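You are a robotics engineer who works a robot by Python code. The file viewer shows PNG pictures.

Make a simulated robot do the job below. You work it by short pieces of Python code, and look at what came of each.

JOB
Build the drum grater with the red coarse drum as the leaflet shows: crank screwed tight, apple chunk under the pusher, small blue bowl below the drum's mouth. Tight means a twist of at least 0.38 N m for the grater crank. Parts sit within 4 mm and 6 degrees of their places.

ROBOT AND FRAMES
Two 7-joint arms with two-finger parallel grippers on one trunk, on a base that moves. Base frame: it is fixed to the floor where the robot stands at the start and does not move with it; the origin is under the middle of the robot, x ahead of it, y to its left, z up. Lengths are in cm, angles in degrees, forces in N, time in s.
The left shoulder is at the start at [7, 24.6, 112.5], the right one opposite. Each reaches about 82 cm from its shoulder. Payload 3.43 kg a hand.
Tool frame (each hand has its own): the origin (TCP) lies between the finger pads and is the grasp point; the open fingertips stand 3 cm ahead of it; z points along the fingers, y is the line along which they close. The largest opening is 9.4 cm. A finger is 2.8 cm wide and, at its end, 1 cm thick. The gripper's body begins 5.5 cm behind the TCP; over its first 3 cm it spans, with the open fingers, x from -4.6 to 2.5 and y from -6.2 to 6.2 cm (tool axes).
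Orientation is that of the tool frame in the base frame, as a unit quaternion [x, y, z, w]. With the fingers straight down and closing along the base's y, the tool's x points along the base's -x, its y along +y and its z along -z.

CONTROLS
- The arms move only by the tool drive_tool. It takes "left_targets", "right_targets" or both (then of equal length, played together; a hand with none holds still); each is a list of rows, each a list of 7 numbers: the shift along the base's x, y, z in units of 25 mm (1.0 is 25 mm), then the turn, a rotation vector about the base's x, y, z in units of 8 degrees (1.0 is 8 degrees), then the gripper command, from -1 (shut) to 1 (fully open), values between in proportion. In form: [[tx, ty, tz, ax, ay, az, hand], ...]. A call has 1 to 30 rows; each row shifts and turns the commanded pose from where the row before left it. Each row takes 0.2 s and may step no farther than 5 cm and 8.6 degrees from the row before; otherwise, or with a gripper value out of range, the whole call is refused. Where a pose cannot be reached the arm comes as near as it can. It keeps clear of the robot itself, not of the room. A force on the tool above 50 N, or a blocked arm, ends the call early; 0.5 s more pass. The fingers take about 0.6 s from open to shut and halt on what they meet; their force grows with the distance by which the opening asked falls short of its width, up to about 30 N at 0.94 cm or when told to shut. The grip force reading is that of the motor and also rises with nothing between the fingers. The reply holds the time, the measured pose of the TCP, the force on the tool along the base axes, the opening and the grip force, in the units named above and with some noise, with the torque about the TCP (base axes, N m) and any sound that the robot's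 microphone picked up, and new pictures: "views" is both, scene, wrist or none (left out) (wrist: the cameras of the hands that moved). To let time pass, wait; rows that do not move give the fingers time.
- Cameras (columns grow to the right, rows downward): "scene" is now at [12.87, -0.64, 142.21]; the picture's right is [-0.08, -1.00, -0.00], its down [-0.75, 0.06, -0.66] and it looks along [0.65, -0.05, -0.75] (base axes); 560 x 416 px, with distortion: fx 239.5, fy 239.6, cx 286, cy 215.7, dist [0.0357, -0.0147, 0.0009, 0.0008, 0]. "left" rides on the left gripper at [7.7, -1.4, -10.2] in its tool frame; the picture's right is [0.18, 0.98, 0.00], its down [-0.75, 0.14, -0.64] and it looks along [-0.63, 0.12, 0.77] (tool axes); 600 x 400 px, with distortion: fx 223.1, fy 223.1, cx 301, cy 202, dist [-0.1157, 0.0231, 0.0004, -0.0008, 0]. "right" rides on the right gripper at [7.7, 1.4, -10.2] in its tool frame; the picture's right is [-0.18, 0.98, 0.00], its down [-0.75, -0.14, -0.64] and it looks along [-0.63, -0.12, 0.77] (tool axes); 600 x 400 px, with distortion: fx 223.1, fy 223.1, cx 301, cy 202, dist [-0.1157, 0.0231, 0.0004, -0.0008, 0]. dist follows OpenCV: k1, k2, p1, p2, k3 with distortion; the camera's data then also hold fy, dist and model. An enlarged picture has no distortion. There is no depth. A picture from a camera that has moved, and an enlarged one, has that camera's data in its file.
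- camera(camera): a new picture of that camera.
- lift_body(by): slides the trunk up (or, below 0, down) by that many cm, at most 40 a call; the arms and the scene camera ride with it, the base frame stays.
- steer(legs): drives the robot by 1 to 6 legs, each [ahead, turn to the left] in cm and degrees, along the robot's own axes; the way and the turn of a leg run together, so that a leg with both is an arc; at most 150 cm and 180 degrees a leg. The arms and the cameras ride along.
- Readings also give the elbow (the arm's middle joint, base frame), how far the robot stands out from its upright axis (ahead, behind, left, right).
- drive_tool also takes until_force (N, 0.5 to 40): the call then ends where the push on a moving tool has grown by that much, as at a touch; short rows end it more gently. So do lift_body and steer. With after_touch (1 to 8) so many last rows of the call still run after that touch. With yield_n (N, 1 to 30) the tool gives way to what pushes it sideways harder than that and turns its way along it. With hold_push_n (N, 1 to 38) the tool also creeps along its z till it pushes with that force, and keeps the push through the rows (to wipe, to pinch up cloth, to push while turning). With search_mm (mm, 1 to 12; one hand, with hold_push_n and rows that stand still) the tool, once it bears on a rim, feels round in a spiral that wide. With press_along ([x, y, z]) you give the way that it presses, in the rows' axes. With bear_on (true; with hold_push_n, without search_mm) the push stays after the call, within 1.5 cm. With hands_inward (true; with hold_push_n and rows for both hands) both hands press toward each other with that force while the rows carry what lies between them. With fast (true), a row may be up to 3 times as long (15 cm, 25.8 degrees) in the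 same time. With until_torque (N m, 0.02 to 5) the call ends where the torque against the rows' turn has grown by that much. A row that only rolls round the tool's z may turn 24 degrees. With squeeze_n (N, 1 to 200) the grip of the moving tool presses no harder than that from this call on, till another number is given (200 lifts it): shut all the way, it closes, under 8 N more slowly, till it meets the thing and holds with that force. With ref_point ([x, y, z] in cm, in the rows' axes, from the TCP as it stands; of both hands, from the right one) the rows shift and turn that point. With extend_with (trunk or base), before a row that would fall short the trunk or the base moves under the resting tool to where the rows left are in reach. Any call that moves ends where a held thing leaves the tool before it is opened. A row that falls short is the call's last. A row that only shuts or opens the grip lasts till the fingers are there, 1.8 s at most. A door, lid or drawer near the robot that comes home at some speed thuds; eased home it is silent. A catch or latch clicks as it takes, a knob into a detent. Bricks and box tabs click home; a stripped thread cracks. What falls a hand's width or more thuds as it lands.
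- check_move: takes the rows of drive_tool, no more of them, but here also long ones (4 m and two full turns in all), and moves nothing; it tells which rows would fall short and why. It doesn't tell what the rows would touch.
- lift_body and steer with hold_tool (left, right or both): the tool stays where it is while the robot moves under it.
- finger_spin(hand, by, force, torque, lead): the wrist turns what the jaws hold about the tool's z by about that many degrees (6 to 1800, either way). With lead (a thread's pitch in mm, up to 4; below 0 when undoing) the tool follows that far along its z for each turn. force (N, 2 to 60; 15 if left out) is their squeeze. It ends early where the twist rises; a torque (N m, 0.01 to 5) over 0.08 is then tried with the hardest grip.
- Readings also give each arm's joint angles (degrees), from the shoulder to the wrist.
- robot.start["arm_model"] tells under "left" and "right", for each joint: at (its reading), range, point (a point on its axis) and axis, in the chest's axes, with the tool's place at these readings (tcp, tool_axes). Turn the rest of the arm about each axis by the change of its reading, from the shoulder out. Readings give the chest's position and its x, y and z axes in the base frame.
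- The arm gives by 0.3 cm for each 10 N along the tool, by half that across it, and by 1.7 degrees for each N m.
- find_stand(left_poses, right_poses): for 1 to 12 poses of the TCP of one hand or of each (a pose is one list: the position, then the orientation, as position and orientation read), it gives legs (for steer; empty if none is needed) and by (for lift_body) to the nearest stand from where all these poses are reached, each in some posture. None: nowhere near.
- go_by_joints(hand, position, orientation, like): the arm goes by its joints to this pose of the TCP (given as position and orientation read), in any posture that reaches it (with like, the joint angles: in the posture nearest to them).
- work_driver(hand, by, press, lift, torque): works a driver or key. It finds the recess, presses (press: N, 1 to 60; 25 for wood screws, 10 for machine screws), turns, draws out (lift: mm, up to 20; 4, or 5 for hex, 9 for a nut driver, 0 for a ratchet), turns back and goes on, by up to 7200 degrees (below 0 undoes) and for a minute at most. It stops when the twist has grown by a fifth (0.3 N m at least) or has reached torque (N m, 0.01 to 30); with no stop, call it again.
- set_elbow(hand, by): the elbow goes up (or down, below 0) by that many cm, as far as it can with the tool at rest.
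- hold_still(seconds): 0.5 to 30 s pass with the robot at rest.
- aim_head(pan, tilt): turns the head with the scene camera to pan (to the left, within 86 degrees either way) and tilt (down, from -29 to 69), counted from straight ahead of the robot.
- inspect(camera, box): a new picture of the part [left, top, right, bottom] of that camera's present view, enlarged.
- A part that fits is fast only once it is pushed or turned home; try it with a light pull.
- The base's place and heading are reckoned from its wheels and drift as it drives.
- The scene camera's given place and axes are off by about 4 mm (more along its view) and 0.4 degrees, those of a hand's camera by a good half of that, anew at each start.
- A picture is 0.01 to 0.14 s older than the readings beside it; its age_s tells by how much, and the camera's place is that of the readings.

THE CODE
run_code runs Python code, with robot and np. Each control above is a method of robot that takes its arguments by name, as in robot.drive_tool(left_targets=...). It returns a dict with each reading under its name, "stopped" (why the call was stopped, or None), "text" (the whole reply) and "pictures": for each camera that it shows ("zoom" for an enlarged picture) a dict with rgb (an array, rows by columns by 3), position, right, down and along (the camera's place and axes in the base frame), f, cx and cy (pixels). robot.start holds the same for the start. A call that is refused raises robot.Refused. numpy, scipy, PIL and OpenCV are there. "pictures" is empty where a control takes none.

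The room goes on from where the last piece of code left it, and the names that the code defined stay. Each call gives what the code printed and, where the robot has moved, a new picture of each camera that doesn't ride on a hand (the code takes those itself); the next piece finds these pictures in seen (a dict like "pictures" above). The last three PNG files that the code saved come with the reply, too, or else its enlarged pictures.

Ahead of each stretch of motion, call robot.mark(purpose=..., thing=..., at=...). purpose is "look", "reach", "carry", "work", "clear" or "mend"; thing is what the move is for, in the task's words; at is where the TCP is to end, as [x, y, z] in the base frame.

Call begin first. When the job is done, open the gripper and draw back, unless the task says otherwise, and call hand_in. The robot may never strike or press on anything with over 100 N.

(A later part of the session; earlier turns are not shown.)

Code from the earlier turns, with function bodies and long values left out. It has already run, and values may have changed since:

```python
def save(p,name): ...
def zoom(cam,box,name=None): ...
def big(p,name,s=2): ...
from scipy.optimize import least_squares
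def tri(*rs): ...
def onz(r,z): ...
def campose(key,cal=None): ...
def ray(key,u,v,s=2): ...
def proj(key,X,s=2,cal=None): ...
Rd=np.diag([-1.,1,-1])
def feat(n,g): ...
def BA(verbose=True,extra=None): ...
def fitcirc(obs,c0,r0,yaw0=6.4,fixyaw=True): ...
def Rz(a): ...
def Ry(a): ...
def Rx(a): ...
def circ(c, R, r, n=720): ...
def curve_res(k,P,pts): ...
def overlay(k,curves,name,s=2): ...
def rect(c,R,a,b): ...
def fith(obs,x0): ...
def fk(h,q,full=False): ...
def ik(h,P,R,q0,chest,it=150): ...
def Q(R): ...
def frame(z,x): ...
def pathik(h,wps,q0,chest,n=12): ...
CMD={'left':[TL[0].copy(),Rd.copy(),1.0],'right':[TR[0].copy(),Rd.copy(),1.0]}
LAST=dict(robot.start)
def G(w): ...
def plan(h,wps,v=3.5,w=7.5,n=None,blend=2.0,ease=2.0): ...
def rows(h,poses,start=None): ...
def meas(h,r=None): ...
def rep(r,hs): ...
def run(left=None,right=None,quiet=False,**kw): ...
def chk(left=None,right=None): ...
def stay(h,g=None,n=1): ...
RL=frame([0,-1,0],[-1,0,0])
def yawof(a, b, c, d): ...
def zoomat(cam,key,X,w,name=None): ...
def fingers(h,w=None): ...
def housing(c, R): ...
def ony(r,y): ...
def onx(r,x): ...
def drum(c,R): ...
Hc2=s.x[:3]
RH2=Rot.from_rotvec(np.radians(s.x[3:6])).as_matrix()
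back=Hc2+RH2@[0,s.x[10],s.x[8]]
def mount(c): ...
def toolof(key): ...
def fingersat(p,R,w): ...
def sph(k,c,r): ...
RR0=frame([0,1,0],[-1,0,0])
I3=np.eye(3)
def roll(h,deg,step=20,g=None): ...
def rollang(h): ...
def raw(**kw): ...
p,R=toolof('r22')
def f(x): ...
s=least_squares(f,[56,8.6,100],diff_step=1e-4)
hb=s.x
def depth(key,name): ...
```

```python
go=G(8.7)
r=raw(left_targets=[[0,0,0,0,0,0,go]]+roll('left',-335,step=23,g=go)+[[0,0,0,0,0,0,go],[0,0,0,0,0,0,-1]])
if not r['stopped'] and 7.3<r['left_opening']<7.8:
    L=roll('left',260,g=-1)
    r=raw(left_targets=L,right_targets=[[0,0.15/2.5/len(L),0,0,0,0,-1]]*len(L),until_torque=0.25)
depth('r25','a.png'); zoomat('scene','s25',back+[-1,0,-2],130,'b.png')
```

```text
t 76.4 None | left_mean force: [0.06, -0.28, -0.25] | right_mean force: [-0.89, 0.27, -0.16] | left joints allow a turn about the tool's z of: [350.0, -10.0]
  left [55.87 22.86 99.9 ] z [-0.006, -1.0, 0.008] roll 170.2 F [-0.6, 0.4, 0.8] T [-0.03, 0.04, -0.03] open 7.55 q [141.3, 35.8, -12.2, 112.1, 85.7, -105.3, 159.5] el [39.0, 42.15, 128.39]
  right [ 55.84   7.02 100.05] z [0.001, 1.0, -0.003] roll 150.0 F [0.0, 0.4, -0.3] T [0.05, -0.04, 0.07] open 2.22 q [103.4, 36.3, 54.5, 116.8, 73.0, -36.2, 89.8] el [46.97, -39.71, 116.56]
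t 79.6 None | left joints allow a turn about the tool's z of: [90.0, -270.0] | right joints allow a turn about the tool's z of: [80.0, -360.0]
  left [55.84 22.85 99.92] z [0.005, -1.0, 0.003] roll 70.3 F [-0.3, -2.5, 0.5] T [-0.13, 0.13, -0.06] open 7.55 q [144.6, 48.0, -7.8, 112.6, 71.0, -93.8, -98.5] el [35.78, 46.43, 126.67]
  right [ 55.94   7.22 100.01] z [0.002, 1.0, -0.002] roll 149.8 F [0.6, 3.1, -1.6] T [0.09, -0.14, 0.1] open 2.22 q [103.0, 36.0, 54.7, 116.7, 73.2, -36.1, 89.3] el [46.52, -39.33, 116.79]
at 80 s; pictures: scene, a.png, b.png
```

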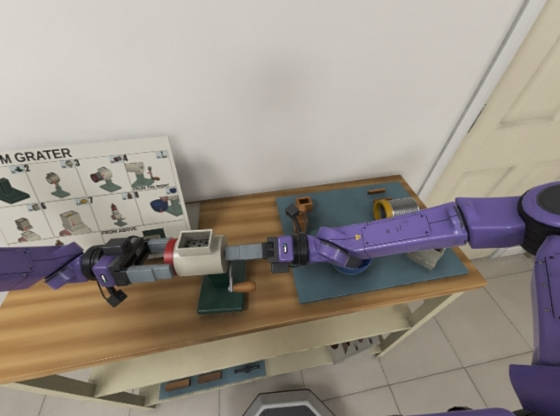

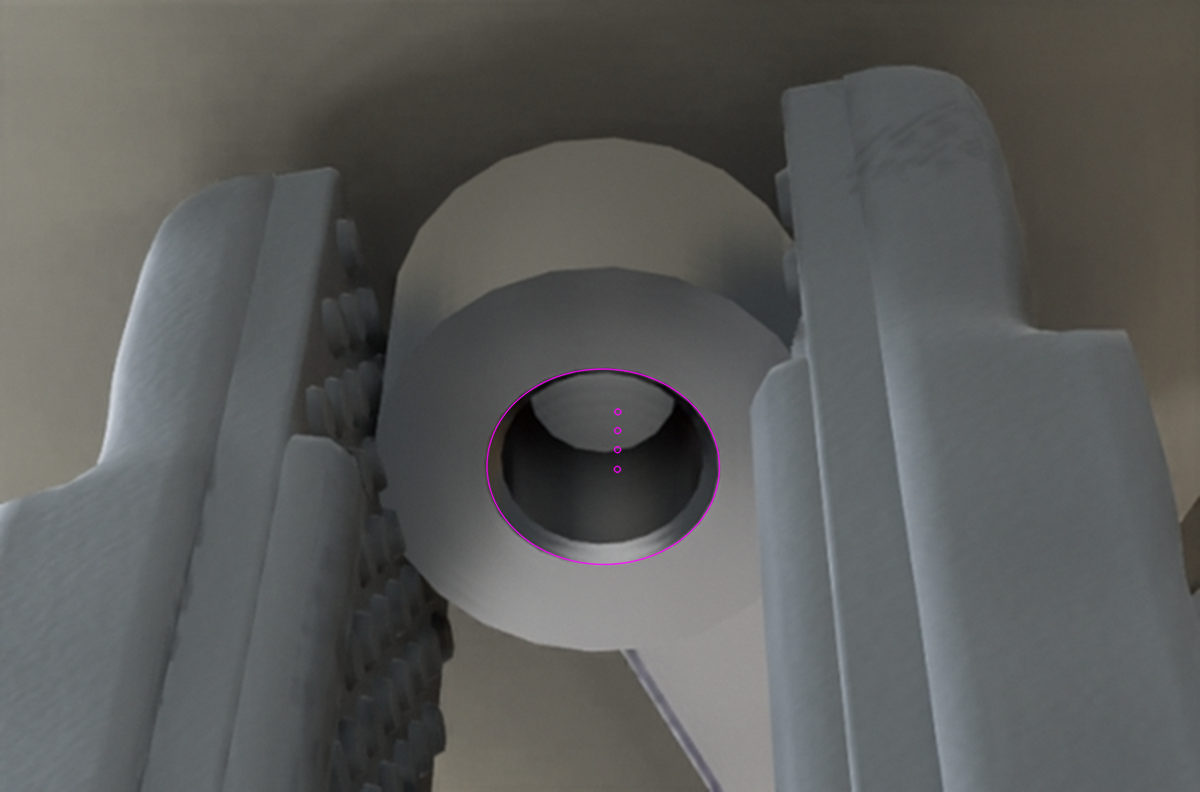

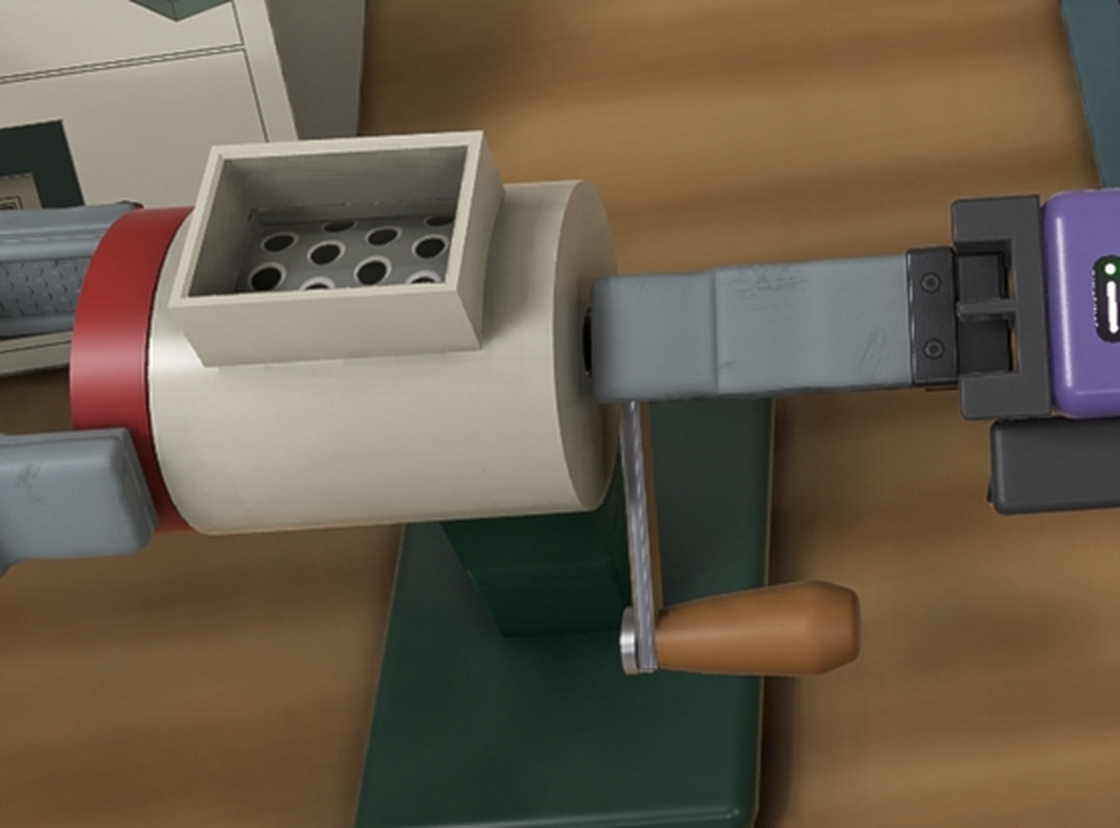

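```python
L=roll('left',72,step=6,g=-1)
r=raw(left_targets=L,right_targets=[[0,0.15/2.5/len(L),0,0,0,0,-1]]*len(L),until_torque=0.25)
depth('r26','a.png')
```

```text
t 82.5 None | left joints allow a turn about the tool's z of: [20.0, -340.0] | right joints allow a turn about the tool's z of: [80.0, -360.0]
  left [55.85 22.87 99.9 ] z [-0.002, -1.0, 0.007] roll 142.1 F [0.2, -0.3, 0.7] T [-0.04, 0.1, 0.01] open 7.55 q [146.0, 57.3, -3.7, 112.3, 60.1, -87.6, -166.0] el [33.53, 49.07, 123.65]
  right [55.73  7.26 99.96] z [0.003, 1.0, -0.006] roll 149.7 F [-1.7, 0.2, -0.5] T [0.03, -0.1, 0.06] open 2.22 q [103.2, 36.0, 54.8, 116.8, 73.2, -35.8, 89.3] el [46.93, -39.82, 116.51]
at 83 s; pictures: scene, a.png
```

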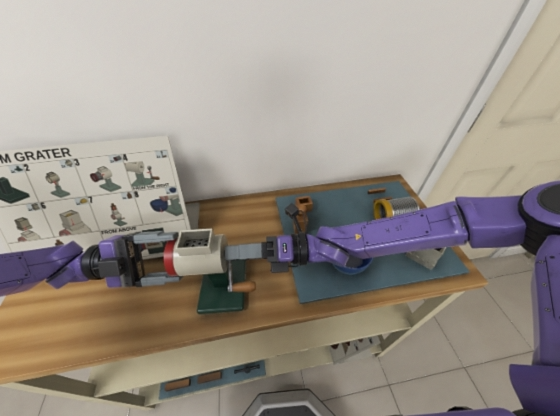

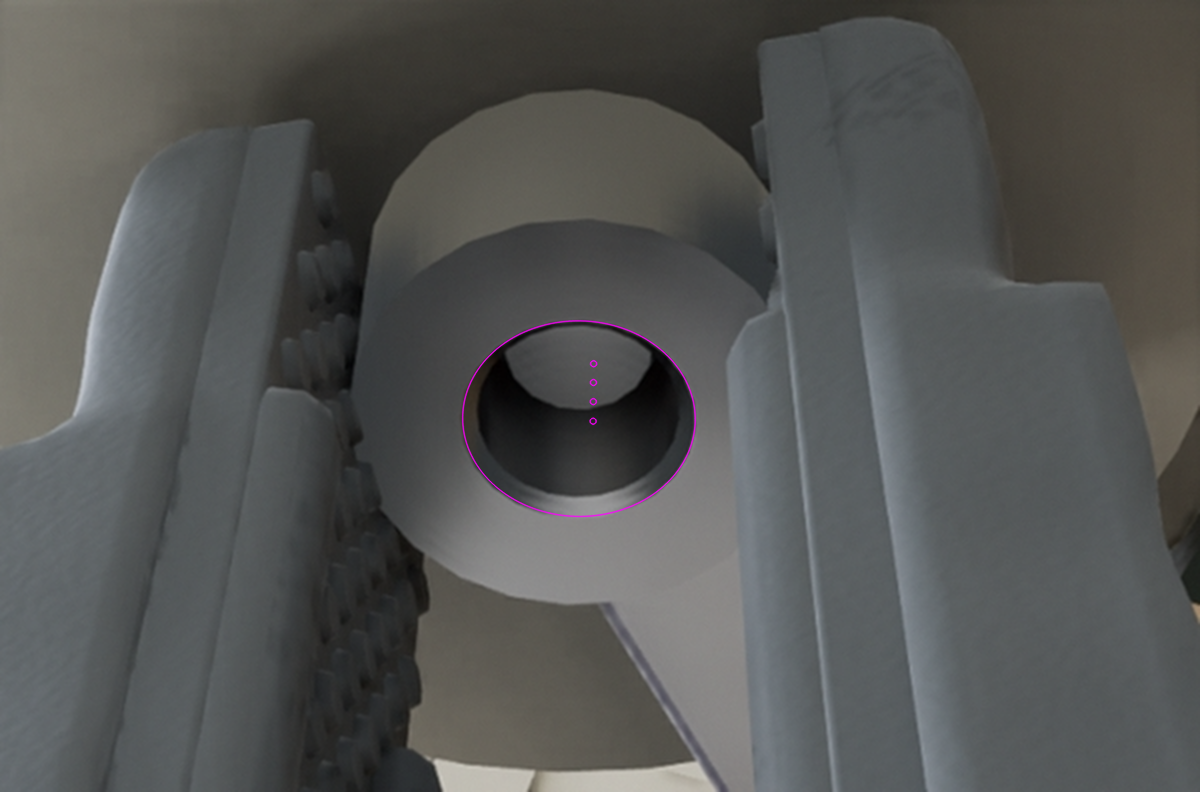

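```python
r=raw(left_targets=[[0,0,0,0,0,0,go]]+roll('left',-285,step=23,g=go)+[[0,0,0,0,0,0,go],[0,0,0,0,0,0,-1]])
if not r['stopped'] and 7.3<r['left_opening']<7.8:
    L=roll('left',70,step=10,g=-1)+roll('left',138,step=6,g=-1)
    r=raw(left_targets=L,right_targets=[[0,0.08/2.5/len(L),0,0,0,0,-1]]*len(L),until_torque=0.28)
depth('r27','a.png')
```

```text
t 87.0 None | left_mean force: [-0.08, 0.11, 0.08] | right_mean force: [-0.42, -0.17, -0.16] | left joints allow a turn about the tool's z of: [310.0, -60.0]
  left [55.87 22.88 99.93] z [-0.013, -1.0, 0.002] roll -142.7 F [-0.7, 0.1, 0.1] T [-0.02, -0.02, -0.04] open 7.44 q [141.7, 36.5, -11.9, 111.9, 84.3, -104.5, 112.8] el [39.06, 42.33, 128.65]
  right [55.74  7.27 99.95] z [0.005, 1.0, -0.006] roll 149.8 F [0.0, 0.3, 0.2] T [0.08, -0.01, 0.0] open 2.25 q [103.1, 35.9, 54.9, 116.7, 73.3, -35.8, 89.3] el [46.93, -39.82, 116.51]
t 92.3 stopped in row 25 (left hand): the torque grew by the amount asked; the commanded pose is now the measured one | left joints allow a turn about the tool's z of: [140.0, -220.0] | right joints allow a turn about the tool's z of: [80.0, -360.0]
  left [55.83 22.88 99.95] z [0.009, -1.0, -0.001] roll 21.2 F [0.6, -0.4, 0.4] T [-0.06, -0.28, -0.01] open 7.44 q [144.4, 43.6, -10.0, 113.0, 76.0, -96.8, -50.7] el [36.56, 45.04, 127.31]
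  right [55.8   7.32 99.95] z [0.003, 1.0, -0.005] roll 149.9 F [0.0, 0.3, 1.2] T [0.02, 0.27, 0.01] open 2.26 q [102.9, 35.8, 55.0, 116.6, 73.5, -35.8, 89.2] el [47.09, -39.78, 116.6]
at 92 s; pictures: scene, a.png
```

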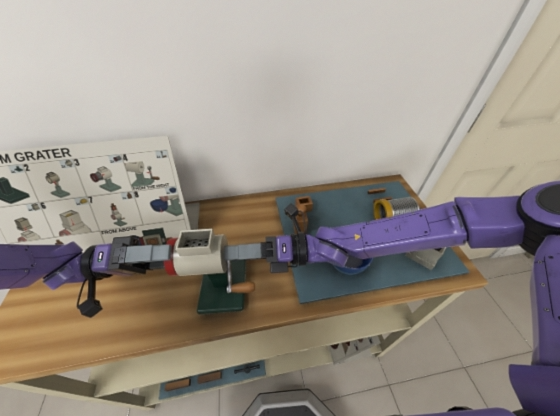

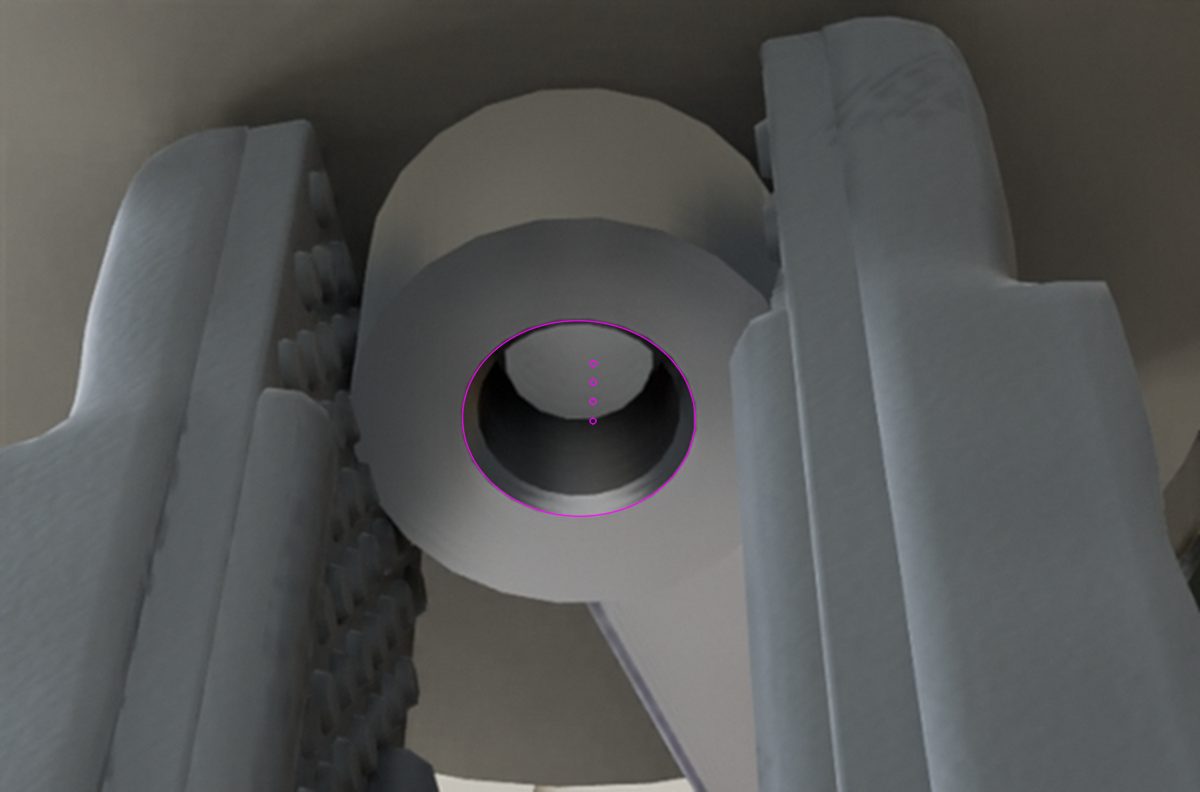

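```python
robot.mark(purpose='work',thing='grater crank (tighten)',at=[55.8,7.3,99.95])
r=raw(left_targets=roll('left',4,step=1,g=-1)+[[0,0,0,0,0,0,-1]])
```

```text
t 94.2 None | left joints allow a turn about the tool's z of: [140.0, -220.0]
  left [55.84 22.93 99.99] z [0.008, -1.0, -0.003] roll 23.9 F [0.1, 1.4, -1.2] T [0.16, 0.19, -0.06] open 7.44 q [144.6, 44.0, -9.9, 113.0, 75.5, -96.5, -53.5] el [36.53, 44.91, 127.29]
  right [55.79  7.33 99.96] z [-0.001, 1.0, -0.002] roll 149.1 F [0.2, 0.1, 0.2] T [0.1, -0.21, 0.06] open 2.23 q [102.8, 35.8, 55.1, 116.6, 73.3, -35.8, 88.3] el [46.88, -39.53, 116.31]
at 94 s; pictures: scene
```

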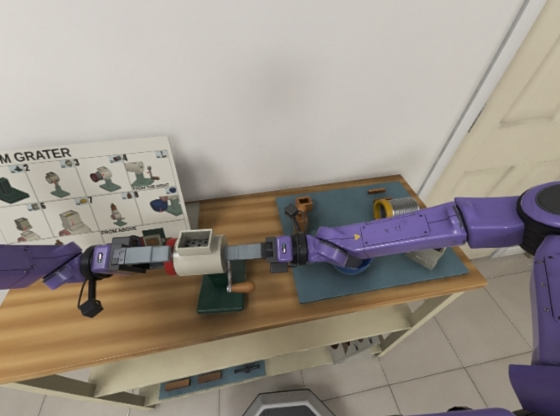

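```python
for i in range(6):
    r=raw(left_targets=roll('left',3,step=1,g=-1))
    if r['stopped'] or min(r['left_wrist_torque'][1],-r['right_wrist_torque'][1])>0.47: break
depth('r28','a.png')
```

```text
t 95.1 None | left joints allow a turn about the tool's z of: [140.0, -230.0]
  left [ 55.82  22.92 100.  ] z [0.008, -1.0, -0.005] roll 26.4 F [1.2, -0.4, -0.4] T [0.05, 0.4, 0.05] open 7.44 q [144.8, 44.3, -9.8, 113.1, 75.1, -96.1, -55.9] el [36.11, 45.56, 127.21]
  right [55.8   7.32 99.96] z [-0.001, 1.0, -0.006] roll 149.2 F [-0.7, 0.1, -0.1] T [0.1, -0.44, 0.07] open 2.24 q [103.2, 35.7, 54.9, 116.5, 73.0, -35.8, 89.0] el [46.58, -39.36, 116.5]
t 96.0 None | left joints allow a turn about the tool's z of: [130.0, -230.0]
  left [55.83 22.89 99.99] z [0.008, -1.0, -0.002] roll 29.2 F [-0.2, 0.6, -0.1] T [0.03, 0.54, -0.02] open 7.44 q [144.8, 44.7, -9.6, 113.1, 74.7, -95.8, -58.6] el [36.3, 45.2, 127.23]
  right [55.83  7.3  99.96] z [0.001, 1.0, -0.01] roll 149.1 F [0.3, -1.8, 0.2] T [-0.03, -0.52, 0.04] open 2.24 q [103.3, 35.7, 54.9, 116.5, 73.0, -35.7, 88.9] el [46.58, -39.36, 116.5]
at 96 s; pictures: scene, a.png
```

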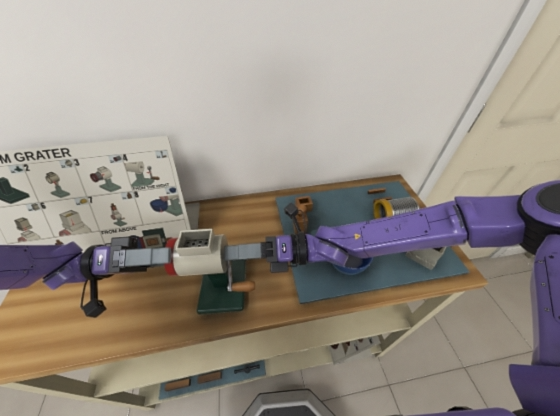

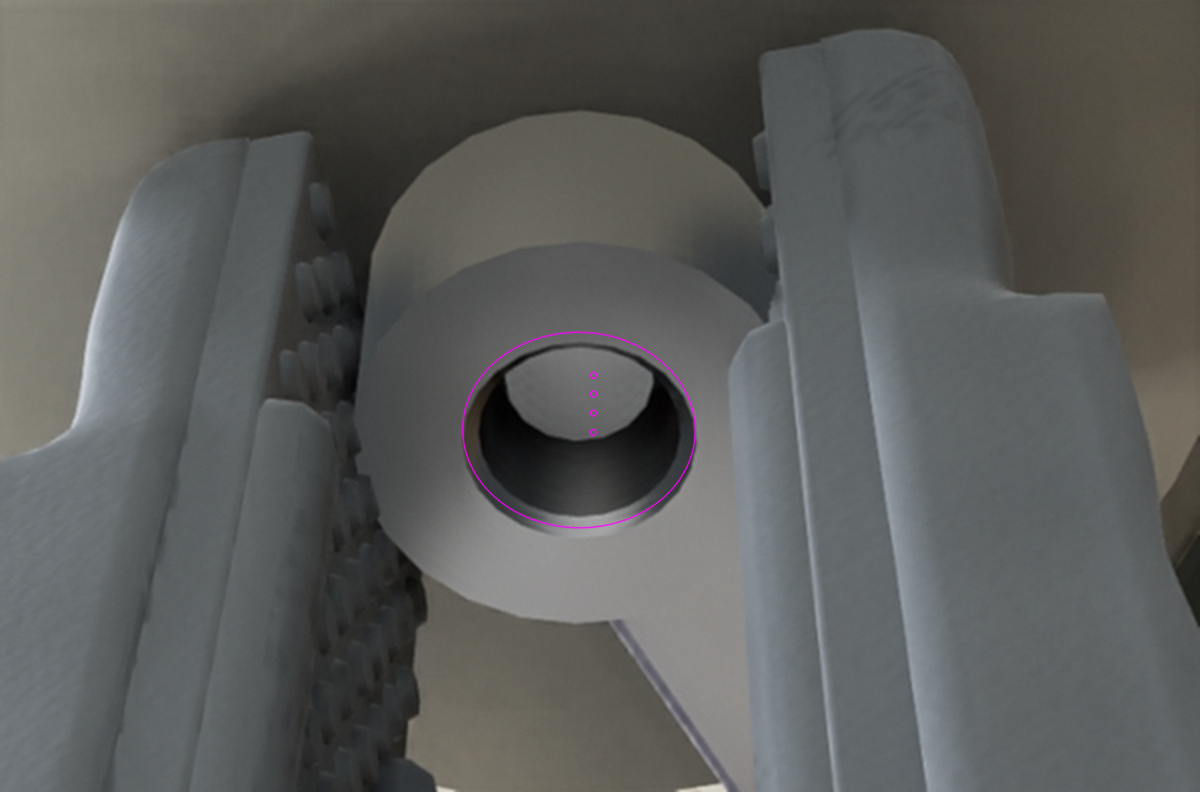

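```python
CMD['right']=[np.array([55.81,7.31,99.96]),meas('right')[1]@Rz(0.9),-1.0]
CMD['left']=[np.array([55.83,22.9,99.98]),meas('left')[1]@Rz(0.9),-1.0]
hp=[onz(ray('s2_hop',*q),93.35) for q in [(411,274),(480,148),(771,293),(707,428)]]; hopC=np.mean(hp,0)
d=(hp[0]-hp[3])+(hp[1]-hp[2]); yawP=np.degrees(np.arctan2(-d[0],d[1])); print(hp,hopC,yawP)
RgP=Rz(yawP)@Rd; gP=hopC+[0,0,0.2]
def sim(h,pl,k=2):
    q=np.array(LAST[h+'_joint angles']); s=1 if h=='right' else -1
    for i,(P,R_,g) in enumerate(pl):
        q,e=ik(h,P,R_,q,np.array(LAST['chest position'])); pts=fk(h,q,True)[2]+LAST['chest position']
        if i%k==k-1 or i==len(pl)-1: print(P.round(1),'cam',(P+R_@[10,1.8*s,-11]).round(0),'wr',pts[5].round(0),'el',pts[3].round(0),q.round(0),round(e,1))
p=CMD['right'][0]
pr=plan('right',[(p+[0,-3,0.5],None,G(4.5),1.5),(p+[1,-12,6],Rx(60)@Rd@Rz(115),G(6)),(gP+[0,3,11],RgP,G(8.2)),(gP+[0,0,5],RgP,G(8.2),2.2)],w=8.2)
pr=[(P,R_,max(g,G(4.5))) for P,R_,g in pr]
sim('right',pr); c=chk(right=pr+[(gP,RgP,0)])
```

```text
[array([ 60.28, -34.94,  93.35]), array([ 63.43, -37.88,  93.35]), array([ 59.25, -42.23,  93.35]), array([ 56.16, -39.25,  93.35])] [ 59.78 -38.58  93.35] -43.817921006239494
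[ 55.8   5.9 100.2] cam [ 65.  -5. 104.] wr [ 56. -13. 100.] el [ 46. -41. 117.] [105.  38.  53. 118.  71. -37.  92.] 0.0
[ 56.    2.8 101.4] cam [ 65.  -8. 107.] wr [ 56. -16. 103.] el [ 44. -42. 120.] [115.  41.  46. 121.  63. -38.  98.] 0.0
[ 56.3  -0.4 103.3] cam [ 65.  -9. 112.] wr [ 57. -19. 109.] el [ 41. -42. 126.] [132.  41.  37. 123.  52. -38. 105.] 0.0
[ 56.7  -3.8 105. ] cam [ 63. -10. 117.] wr [ 57. -21. 114.] el [ 37. -42. 131.] [148.  39.  28. 124.  42. -40. 109.] 0.0
[ 57.2  -8.4 105.7] cam [ 63. -12. 119.] wr [ 58. -24. 117.] el [ 35. -41. 133.] [156.  36.  21. 120.  33. -52. 112.] 0.0
[ 57.7 -13.8 105.5] cam [ 62. -14. 120.] wr [ 60. -27. 119.] el [ 34. -40. 134.] [160.  34.  16. 115.  26. -66. 111.] 0.0
[ 58.2 -19.3 105.3] cam [ 60. -16. 120.] wr [ 61. -29. 121.] el [ 33. -40. 135.] [162.  33.  12. 111.  18. -75. 106.] 0.0
[ 58.7 -24.8 105. ] cam [ 58. -19. 119.] wr [ 62. -31. 123.] el [ 32. -40. 135.] [164.  33.   9. 109.   8. -80.  99.] 0.0
[ 59.3 -30.3 104.8] cam [ 56. -23. 117.] wr [ 61. -33. 123.] el [ 30. -40. 135.] [168.  34.   5. 109.  -4. -81.  90.] 0.0
[ 59.7 -35.1 103.7] cam [ 54. -27. 115.] wr [ 60. -35. 123.] el [ 29. -46. 131.] [169.  48.   9. 112. -27. -86.  92.] 0.0
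[ 59.8 -37.6 100.5] cam [ 54. -29. 111.] wr [ 60. -38. 119.] el [ 29. -47. 130.] [168.  52.   6. 111. -33. -83.  89.] 0.0
[ 59.8 -38.6  98.6] cam [ 54. -30. 110.] wr [ 60. -39. 118.] el [ 29. -48. 129.] [166.  53.   5. 111. -36. -81.  88.] 0.0
25 rows: every row is in reach
at 96 s; pictures: scene
```

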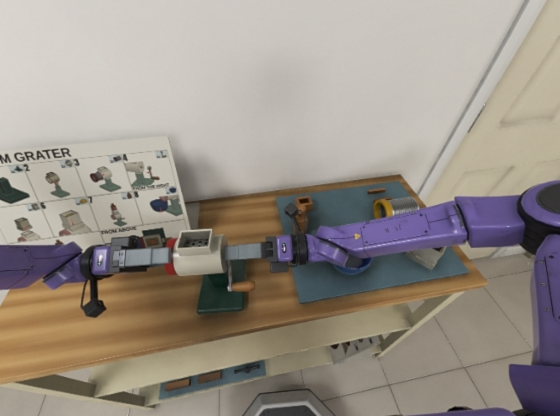

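```python
robot.mark(purpose='clear',thing='grater crank',at=(CMD['right'][0]+[0,-3,0.5]).tolist())
r=run(right=stay('right',G(4.5)),quiet=True)
robot.mark(purpose='reach',thing='hopper',at=gP.tolist())
pl=stay('left',n=5)+plan('left',[(None,CMD['left'][1]@Rz(37))],w=6)
r=run(left=pl,right=pr)
zoomat('right','r29',hopC,280); p,R=toolof('r29'); print(p-CMD['right'][0])
overlay('r29',[rect(hopC,Rz(yawP),4.3,6.03)]+fingersat(p,R,8.4),'a.png')
zoomat('scene','s29',back+[-1,0,-2],130); overlay('s29',[np.array([back+[0,-.7,0],back+[0,-.7,-7.4],back+[0,-5.8,-7.4]]),rect(Hc2,RH2,4.3,6.03)],'b.png')
zoomat('left','l29',back+[0,0,-3],250); overlay('l29',[np.array([back+[0,-.7,0],back+[0,-.7,-7.4],back+[0,-5.8,-7.4]])],'c.png')
```

```text
t 101.9 stopped: None | left joints allow a turn about the tool's z of: [100.0, -270.0] | right joints allow a turn about the tool's z of: [160.0, -280.0]
  left [ 55.76  22.92 100.13] d [-0.07  0.02  0.15] dR [-0.18 -0.02 -0.09] F [0.2, 0.2, 0.3] T [0.04, 0.02, 0.0] open 7.44 30.5 q [145.4, 48.2, -8.1, 113.0, 70.6, -93.2, -95.4]
  right [ 59.9  -38.47  98.49] d [ 0.12  0.11 -0.06] dR [0.19 0.17 0.64] F [-0.3, -0.5, 0.0] T [-0.01, -0.01, -0.03] open 8.08 0.1 q [165.8, 43.2, -0.7, 110.9, -29.2, -71.6, 78.6]
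[0.13 0.02 0.01]
at 102 s; pictures: scene, a.png, b.png, c.png
```

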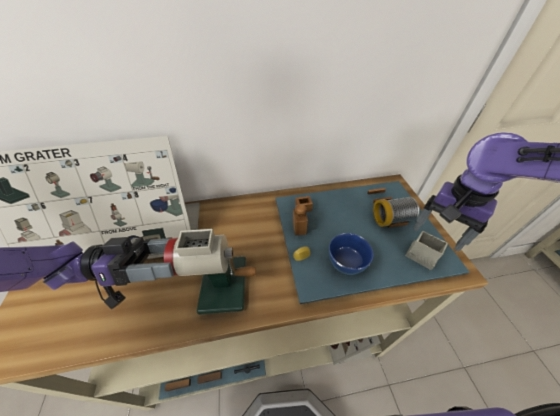

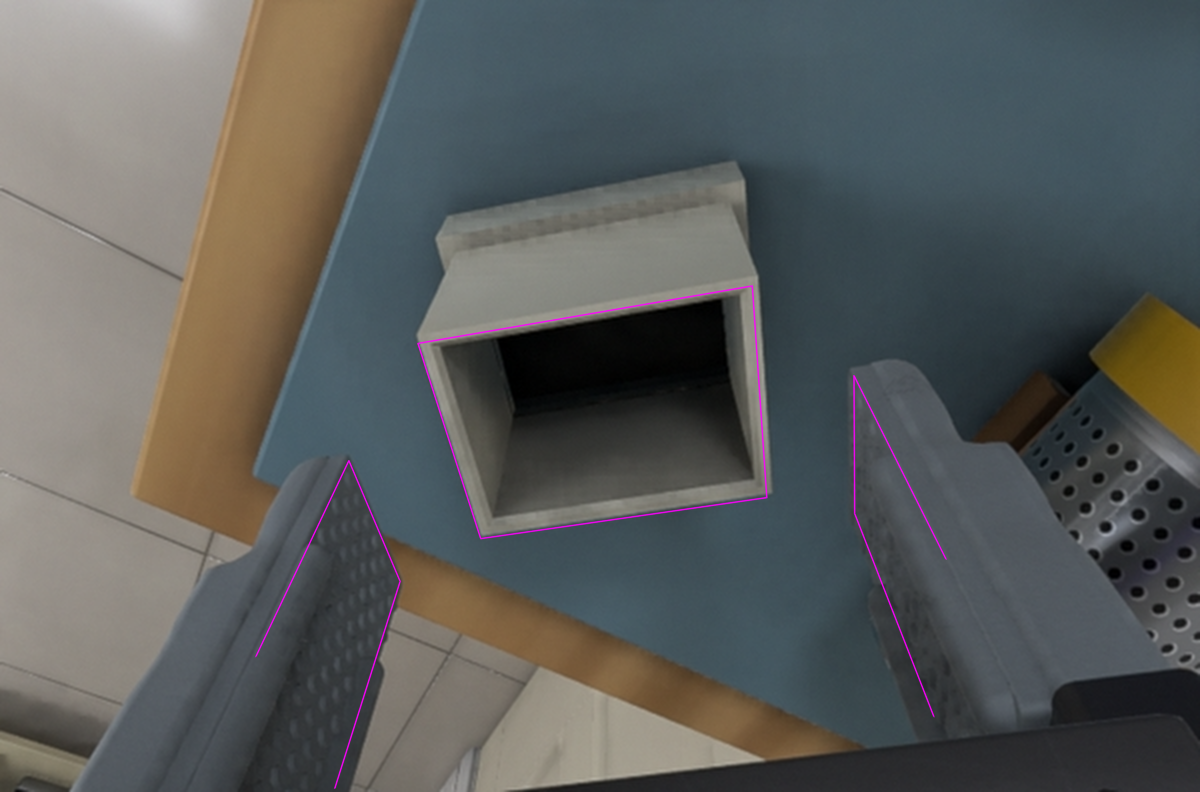

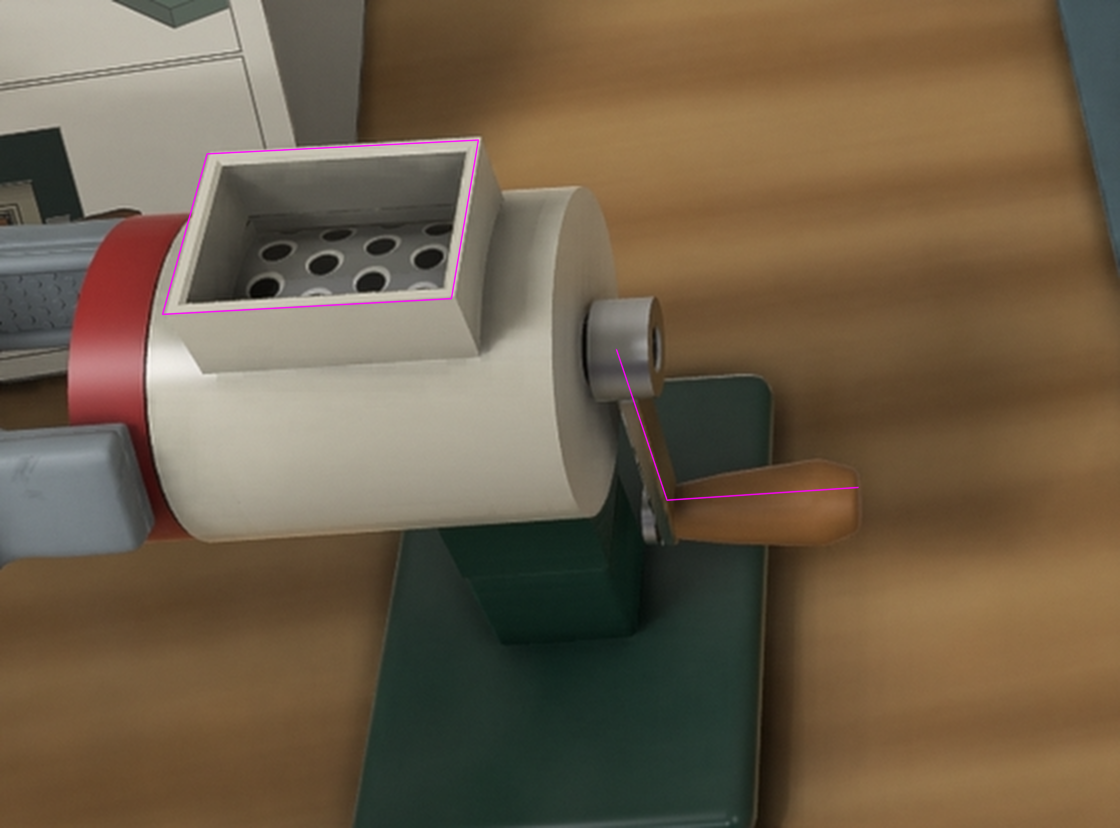

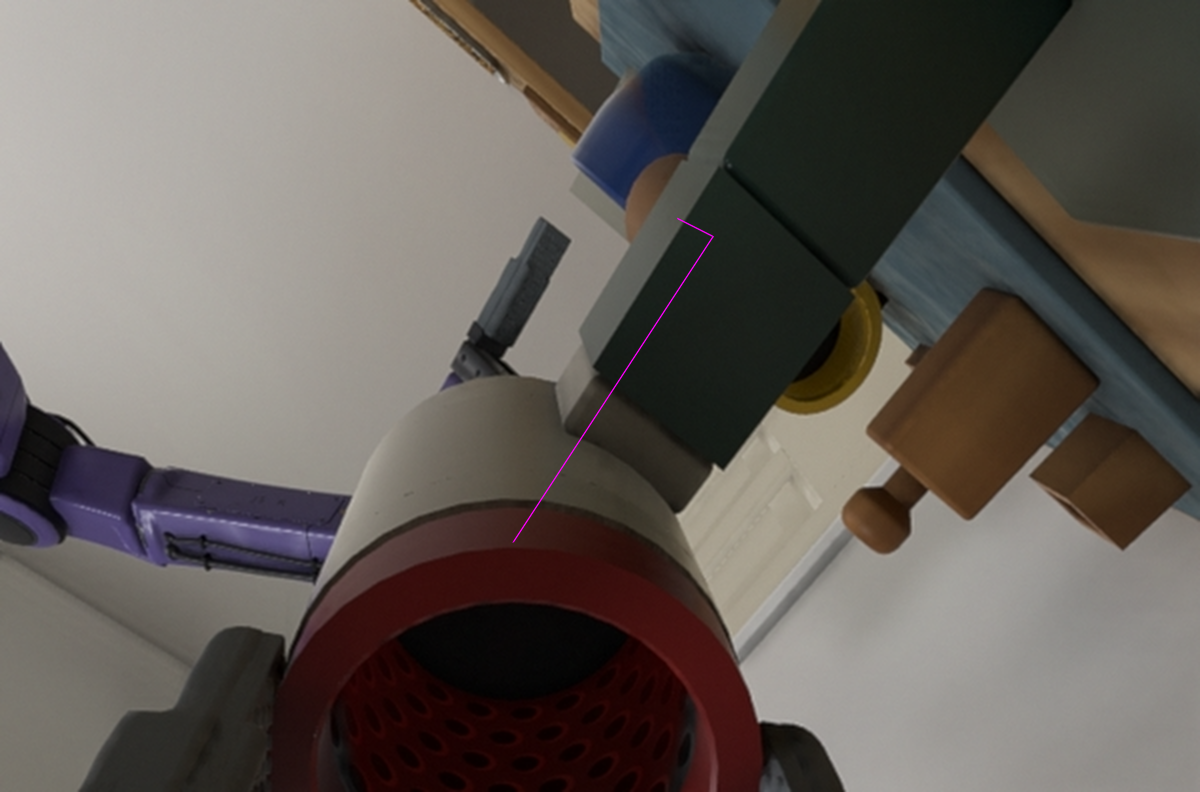

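```python
p,R=toolof('r29'); CMD['right'][0]=CMD['right'][0]+[0.12,0.06,0]; CMD['right'][1]=R
CMD['left'][1]=meas('left')[1]
q4=[tri(ray('r29',*a),ray('s2_hop',*b)) for a,b in [((758,276),(411,274)),((772,492),(480,148)),((483,533),(771,293)),((417,334),(707,428))]]; print(q4)
hp=[onz(ray('r29',*a),93.4) for a in [(758,276),(772,492),(483,533),(417,334)]]; hopC=np.mean(hp,0)
d=(hp[0]-hp[3])+(hp[1]-hp[2]); yawP=np.degrees(np.arctan2(-d[0],d[1])); print(hopC,yawP,np.linalg.norm(d)/2)
RgP=Rz(yawP)@Rd; gP=hopC+[0,0,0.2]
pL,RLc,_=CMD['left']; R3=RLc@Rz(3)
pl=[(pL,R3,-1.0),(pL,R3,-1.0)]+[(pL,R3,G(9.0))]*3
CMD['left']=[pL,R3,G(9.0)]; pl+=plan('left',[(pL+[0,4,0],None,None,2),([55.8,35,108],RL,G(9.0))]); CMD['left']=[pL,RLc,-1.0]
pr=plan('right',[(gP,RgP,G(7.4))],v=1.3); pr+=[(gP,RgP,G(7.4))]+[(gP,RgP,-1.0)]*3
robot.mark(purpose='reach',thing='hopper',at=gP.tolist())
r=run(left=pl,right=pr)
zoomat('right','r30',hopC,300); p,R=toolof('r30')
overlay('r30',[rect(p+R@[0,0,.2],R,4.3,6.03),rect(p+R@[0,0,6.9],R,5.0,6.72)],'a.png')
zoomat('left','l30',Hc2+[0,0,-5],220); overlay('l30',housing(Hc2,RH2),'b.png')
```

```text
[(array([ 60.15, -34.71,  93.64]), array([0.06, 0.06])), (array([ 63.22, -37.62,  93.68]), array([0.03, 0.03])), (array([ 59.18, -42.06,  93.48]), array([0.05, 0.05])), (array([ 56.04, -39.04,  93.58]), array([0.03, 0.03]))]
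[ 59.74 -38.4   93.4 ] -43.967305588540334 6.060633169911378
t 106.2 stopped: None | left joints allow a turn about the tool's z of: [170.0, -170.0] | right joints allow a turn about the tool's z of: [160.0, -270.0]
  left [ 55.8   34.81 107.93] d [ 0.   -0.19 -0.07] dR [-0.    0.16  0.16] F [0.0, -0.1, 0.1] T [-0.01, 0.0, 0.03] open 8.96 0.1 q [162.0, 48.4, -24.2, 100.3, 79.1, -120.7, -1.6]
  right [ 59.8  -38.35  93.55] d [ 0.06  0.05 -0.05] dR [-0.11  0.04  0.17] F [1.0, -0.1, 0.4] T [0.05, -0.01, -0.01] open 6.38 30.1 q [159.4, 44.3, -1.0, 112.2, -36.2, -63.1, 79.1]
at 106 s; pictures: scene, a.png, b.png
```

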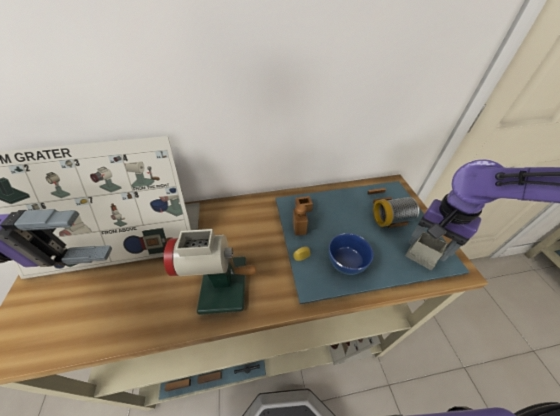

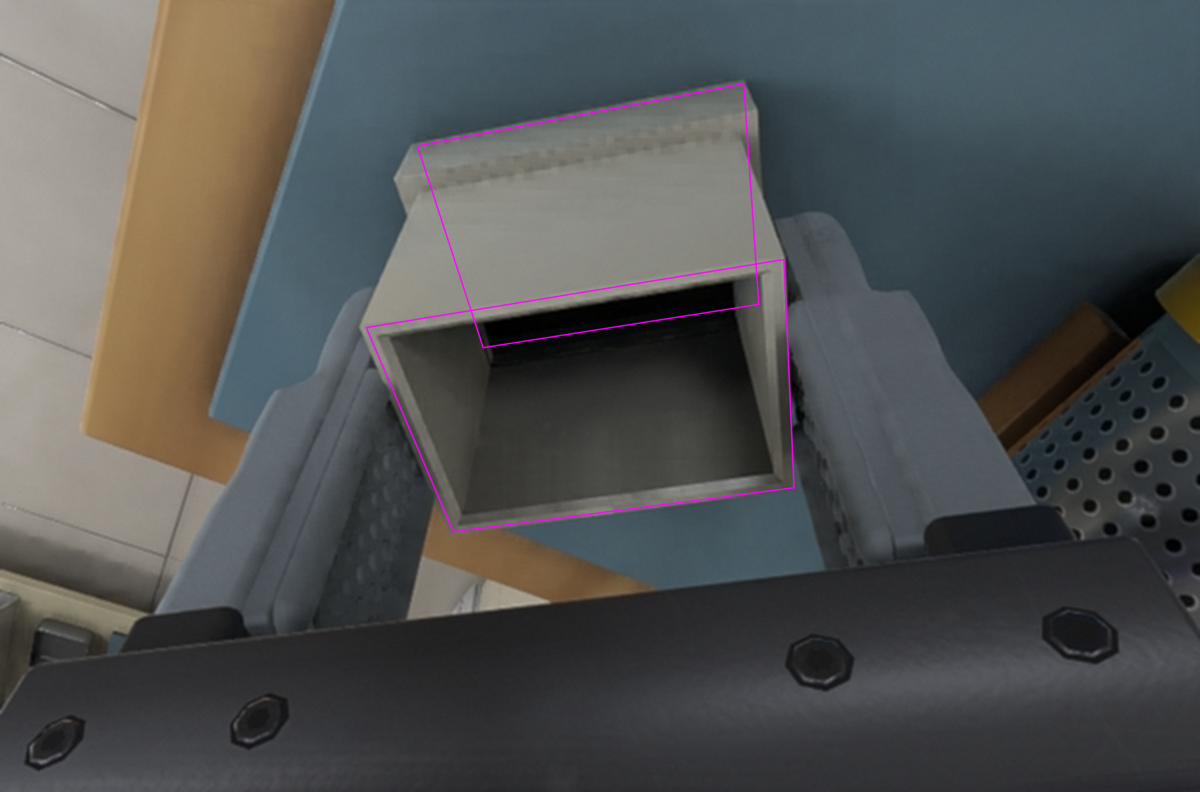

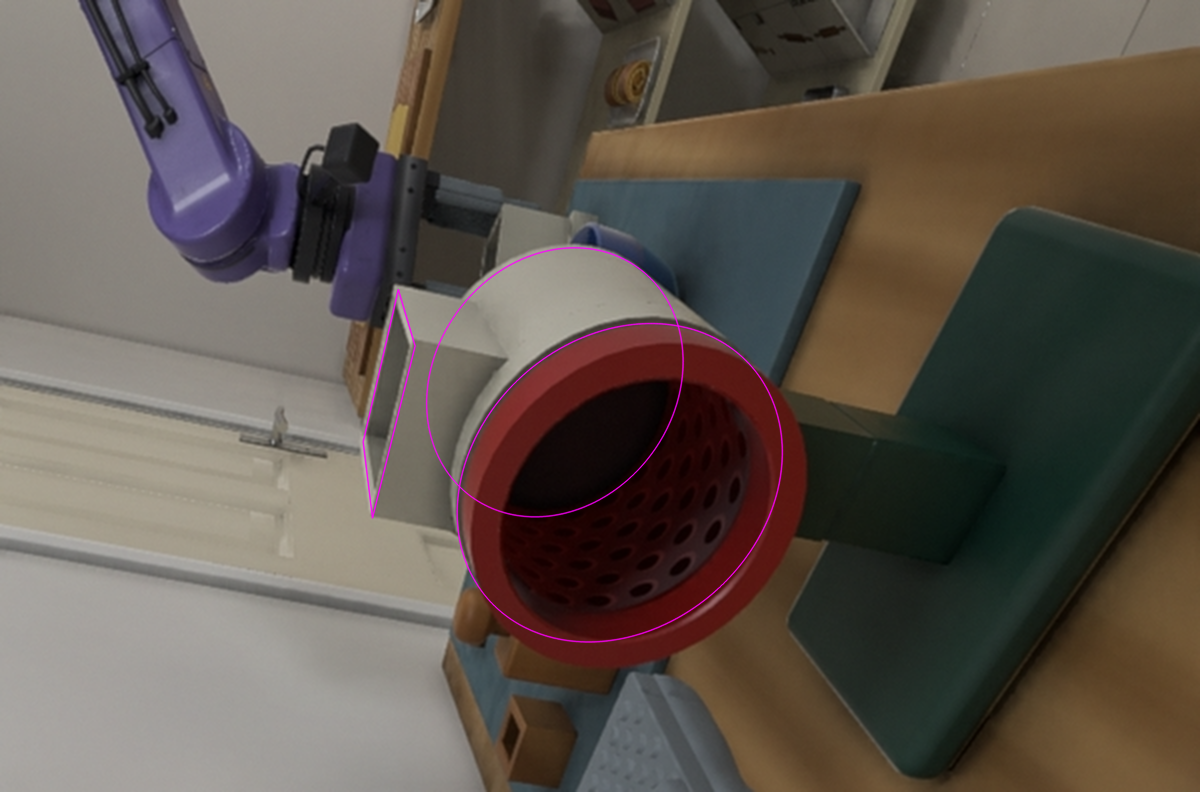

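```python
p,R=toolof('r30')
zoomat('right','r31',p+R@[1.2,-3.1,0.5],90); overlay('r31',[[p+R@[1.2,-3.1,z]] for z in (-1,0,1,2,3)]+[[p+R@[-1.2,-3.1,z]] for z in (-1,0,1)],'a.png')
zoomat('scene','s31',hopC,70); overlay('s31',[[p+R@[x,s*3.1,z]] for z in (0,1) for x in (1.2,-1.2) for s in (1,-1)],'b.png')
```

```text
at 106 s; pictures: a.png, b.png
```

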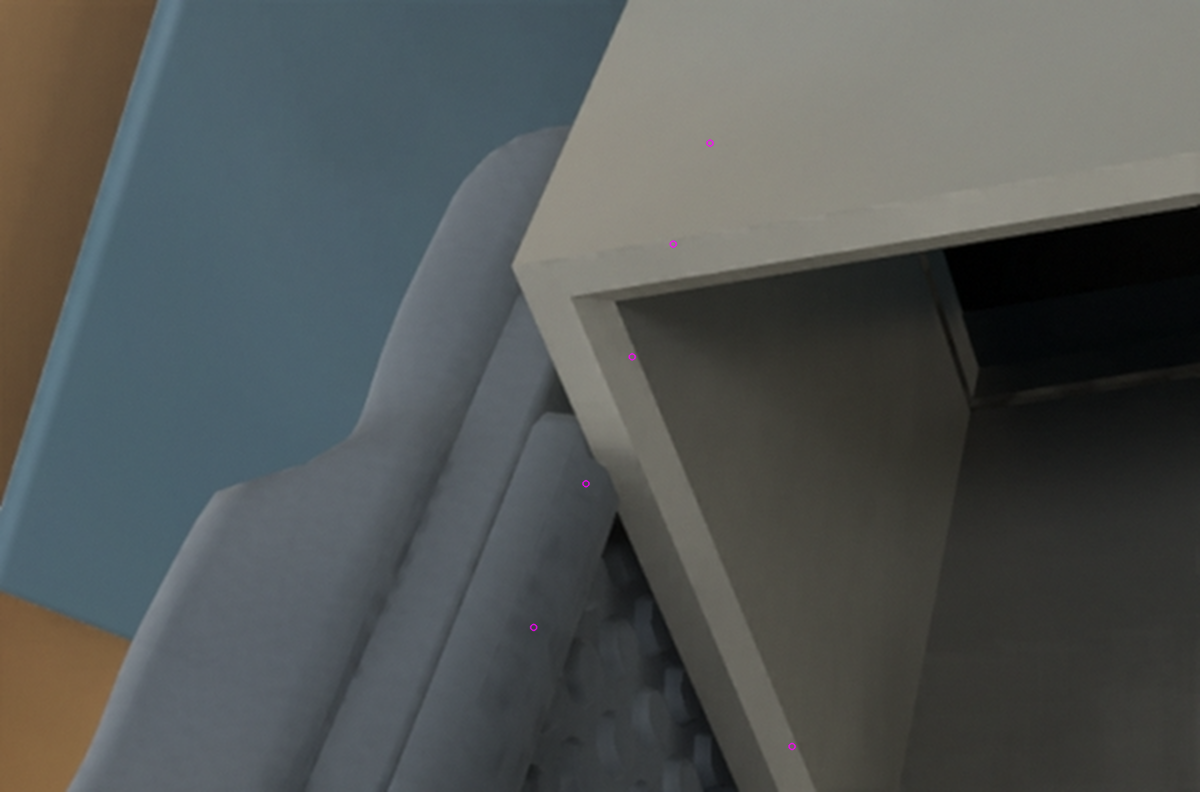

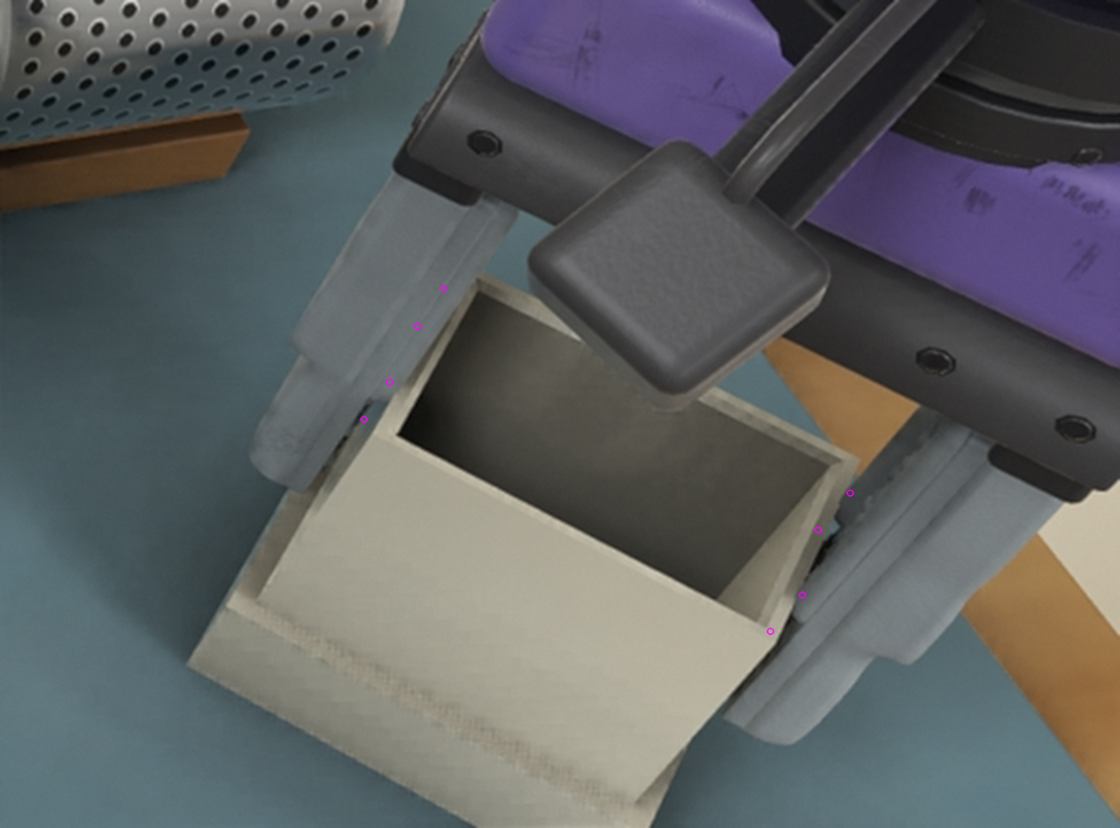

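```python
gP2=gP+[0,0,0.8]
robot.mark(purpose='mend',thing='hopper (grip with the flat pads)',at=gP2.tolist())
r=run(right=[(gP,RgP,G(7.0)),(gP+[0,0,.4],RgP,G(7.0)),(gP2,RgP,G(7.0)),(gP2,RgP,G(7.0)),(gP2,RgP,-1.0)])
preP=Hc2+[0,0,7.7+0.8]
pr=plan('right',[(gP2+[0,0,6],None,None,2.2),([58,-22,110],Rz(-30)@Rd),(preP+[0,-7,2.5],Rd),(preP+[0,0,1.2],Rd,None,2.5),(preP,Rd,None,1)],v=4)
c=chk(right=pr)
if 'every row is in reach' in c['text'] and 5.7<LAST['right_opening']<6.15:
    robot.mark(purpose='carry',thing='hopper',at=(preP-[0,0,2]).tolist())
    r=run(right=pr)
    zoomat('right','r32',Hc2,200); p,R=toolof('r32'); print(p-CMD['right'][0])
    cur=[rect(p+R@[0,0,7.7],R,5.0,6.72),rect(Hc2,RH2,4.3,6.03)]
    overlay('r32',cur,'a.png'); zoomat('left','l32',Hc2+[0,0,2],130); overlay('l32',cur,'b.png'); zoomat('scene','s32',Hc2+[0,0,2],80); overlay('s32',cur,'c.png')
```

```text
t 108.3 stopped: None | left_mean force: [-0.07, -0.04, 0.07] | right_mean force: [-0.12, -0.13, -0.05] | right joints allow a turn about the tool's z of: [160.0, -280.0]
  right [ 59.78 -38.41  94.41] d [ 0.04 -0.01  0.01] dR [0.04 0.11 0.17] F [-0.5, -0.5, -0.6] T [0.04, 0.01, 0.0] open 5.95 29.8 q [160.6, 43.9, -1.2, 112.2, -34.9, -64.2, 78.9]
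22 rows: every row is in reach
t 114.3 stopped: None | right joints allow a turn about the tool's z of: [30.0, -320.0]
  right [ 55.71  15.38 114.07] d [-0.12  0.04  0.06] dR [-0.46 -0.23  0.11] F [0.4, -0.7, -0.7] T [-0.02, 0.01, 0.0] open 5.95 30.0 q [132.6, -12.6, 76.3, 64.1, -7.6, -110.1, 106.9]
[-0.14  0.13  0.03]
at 114 s; pictures: scene, a.png, b.png, c.png
```

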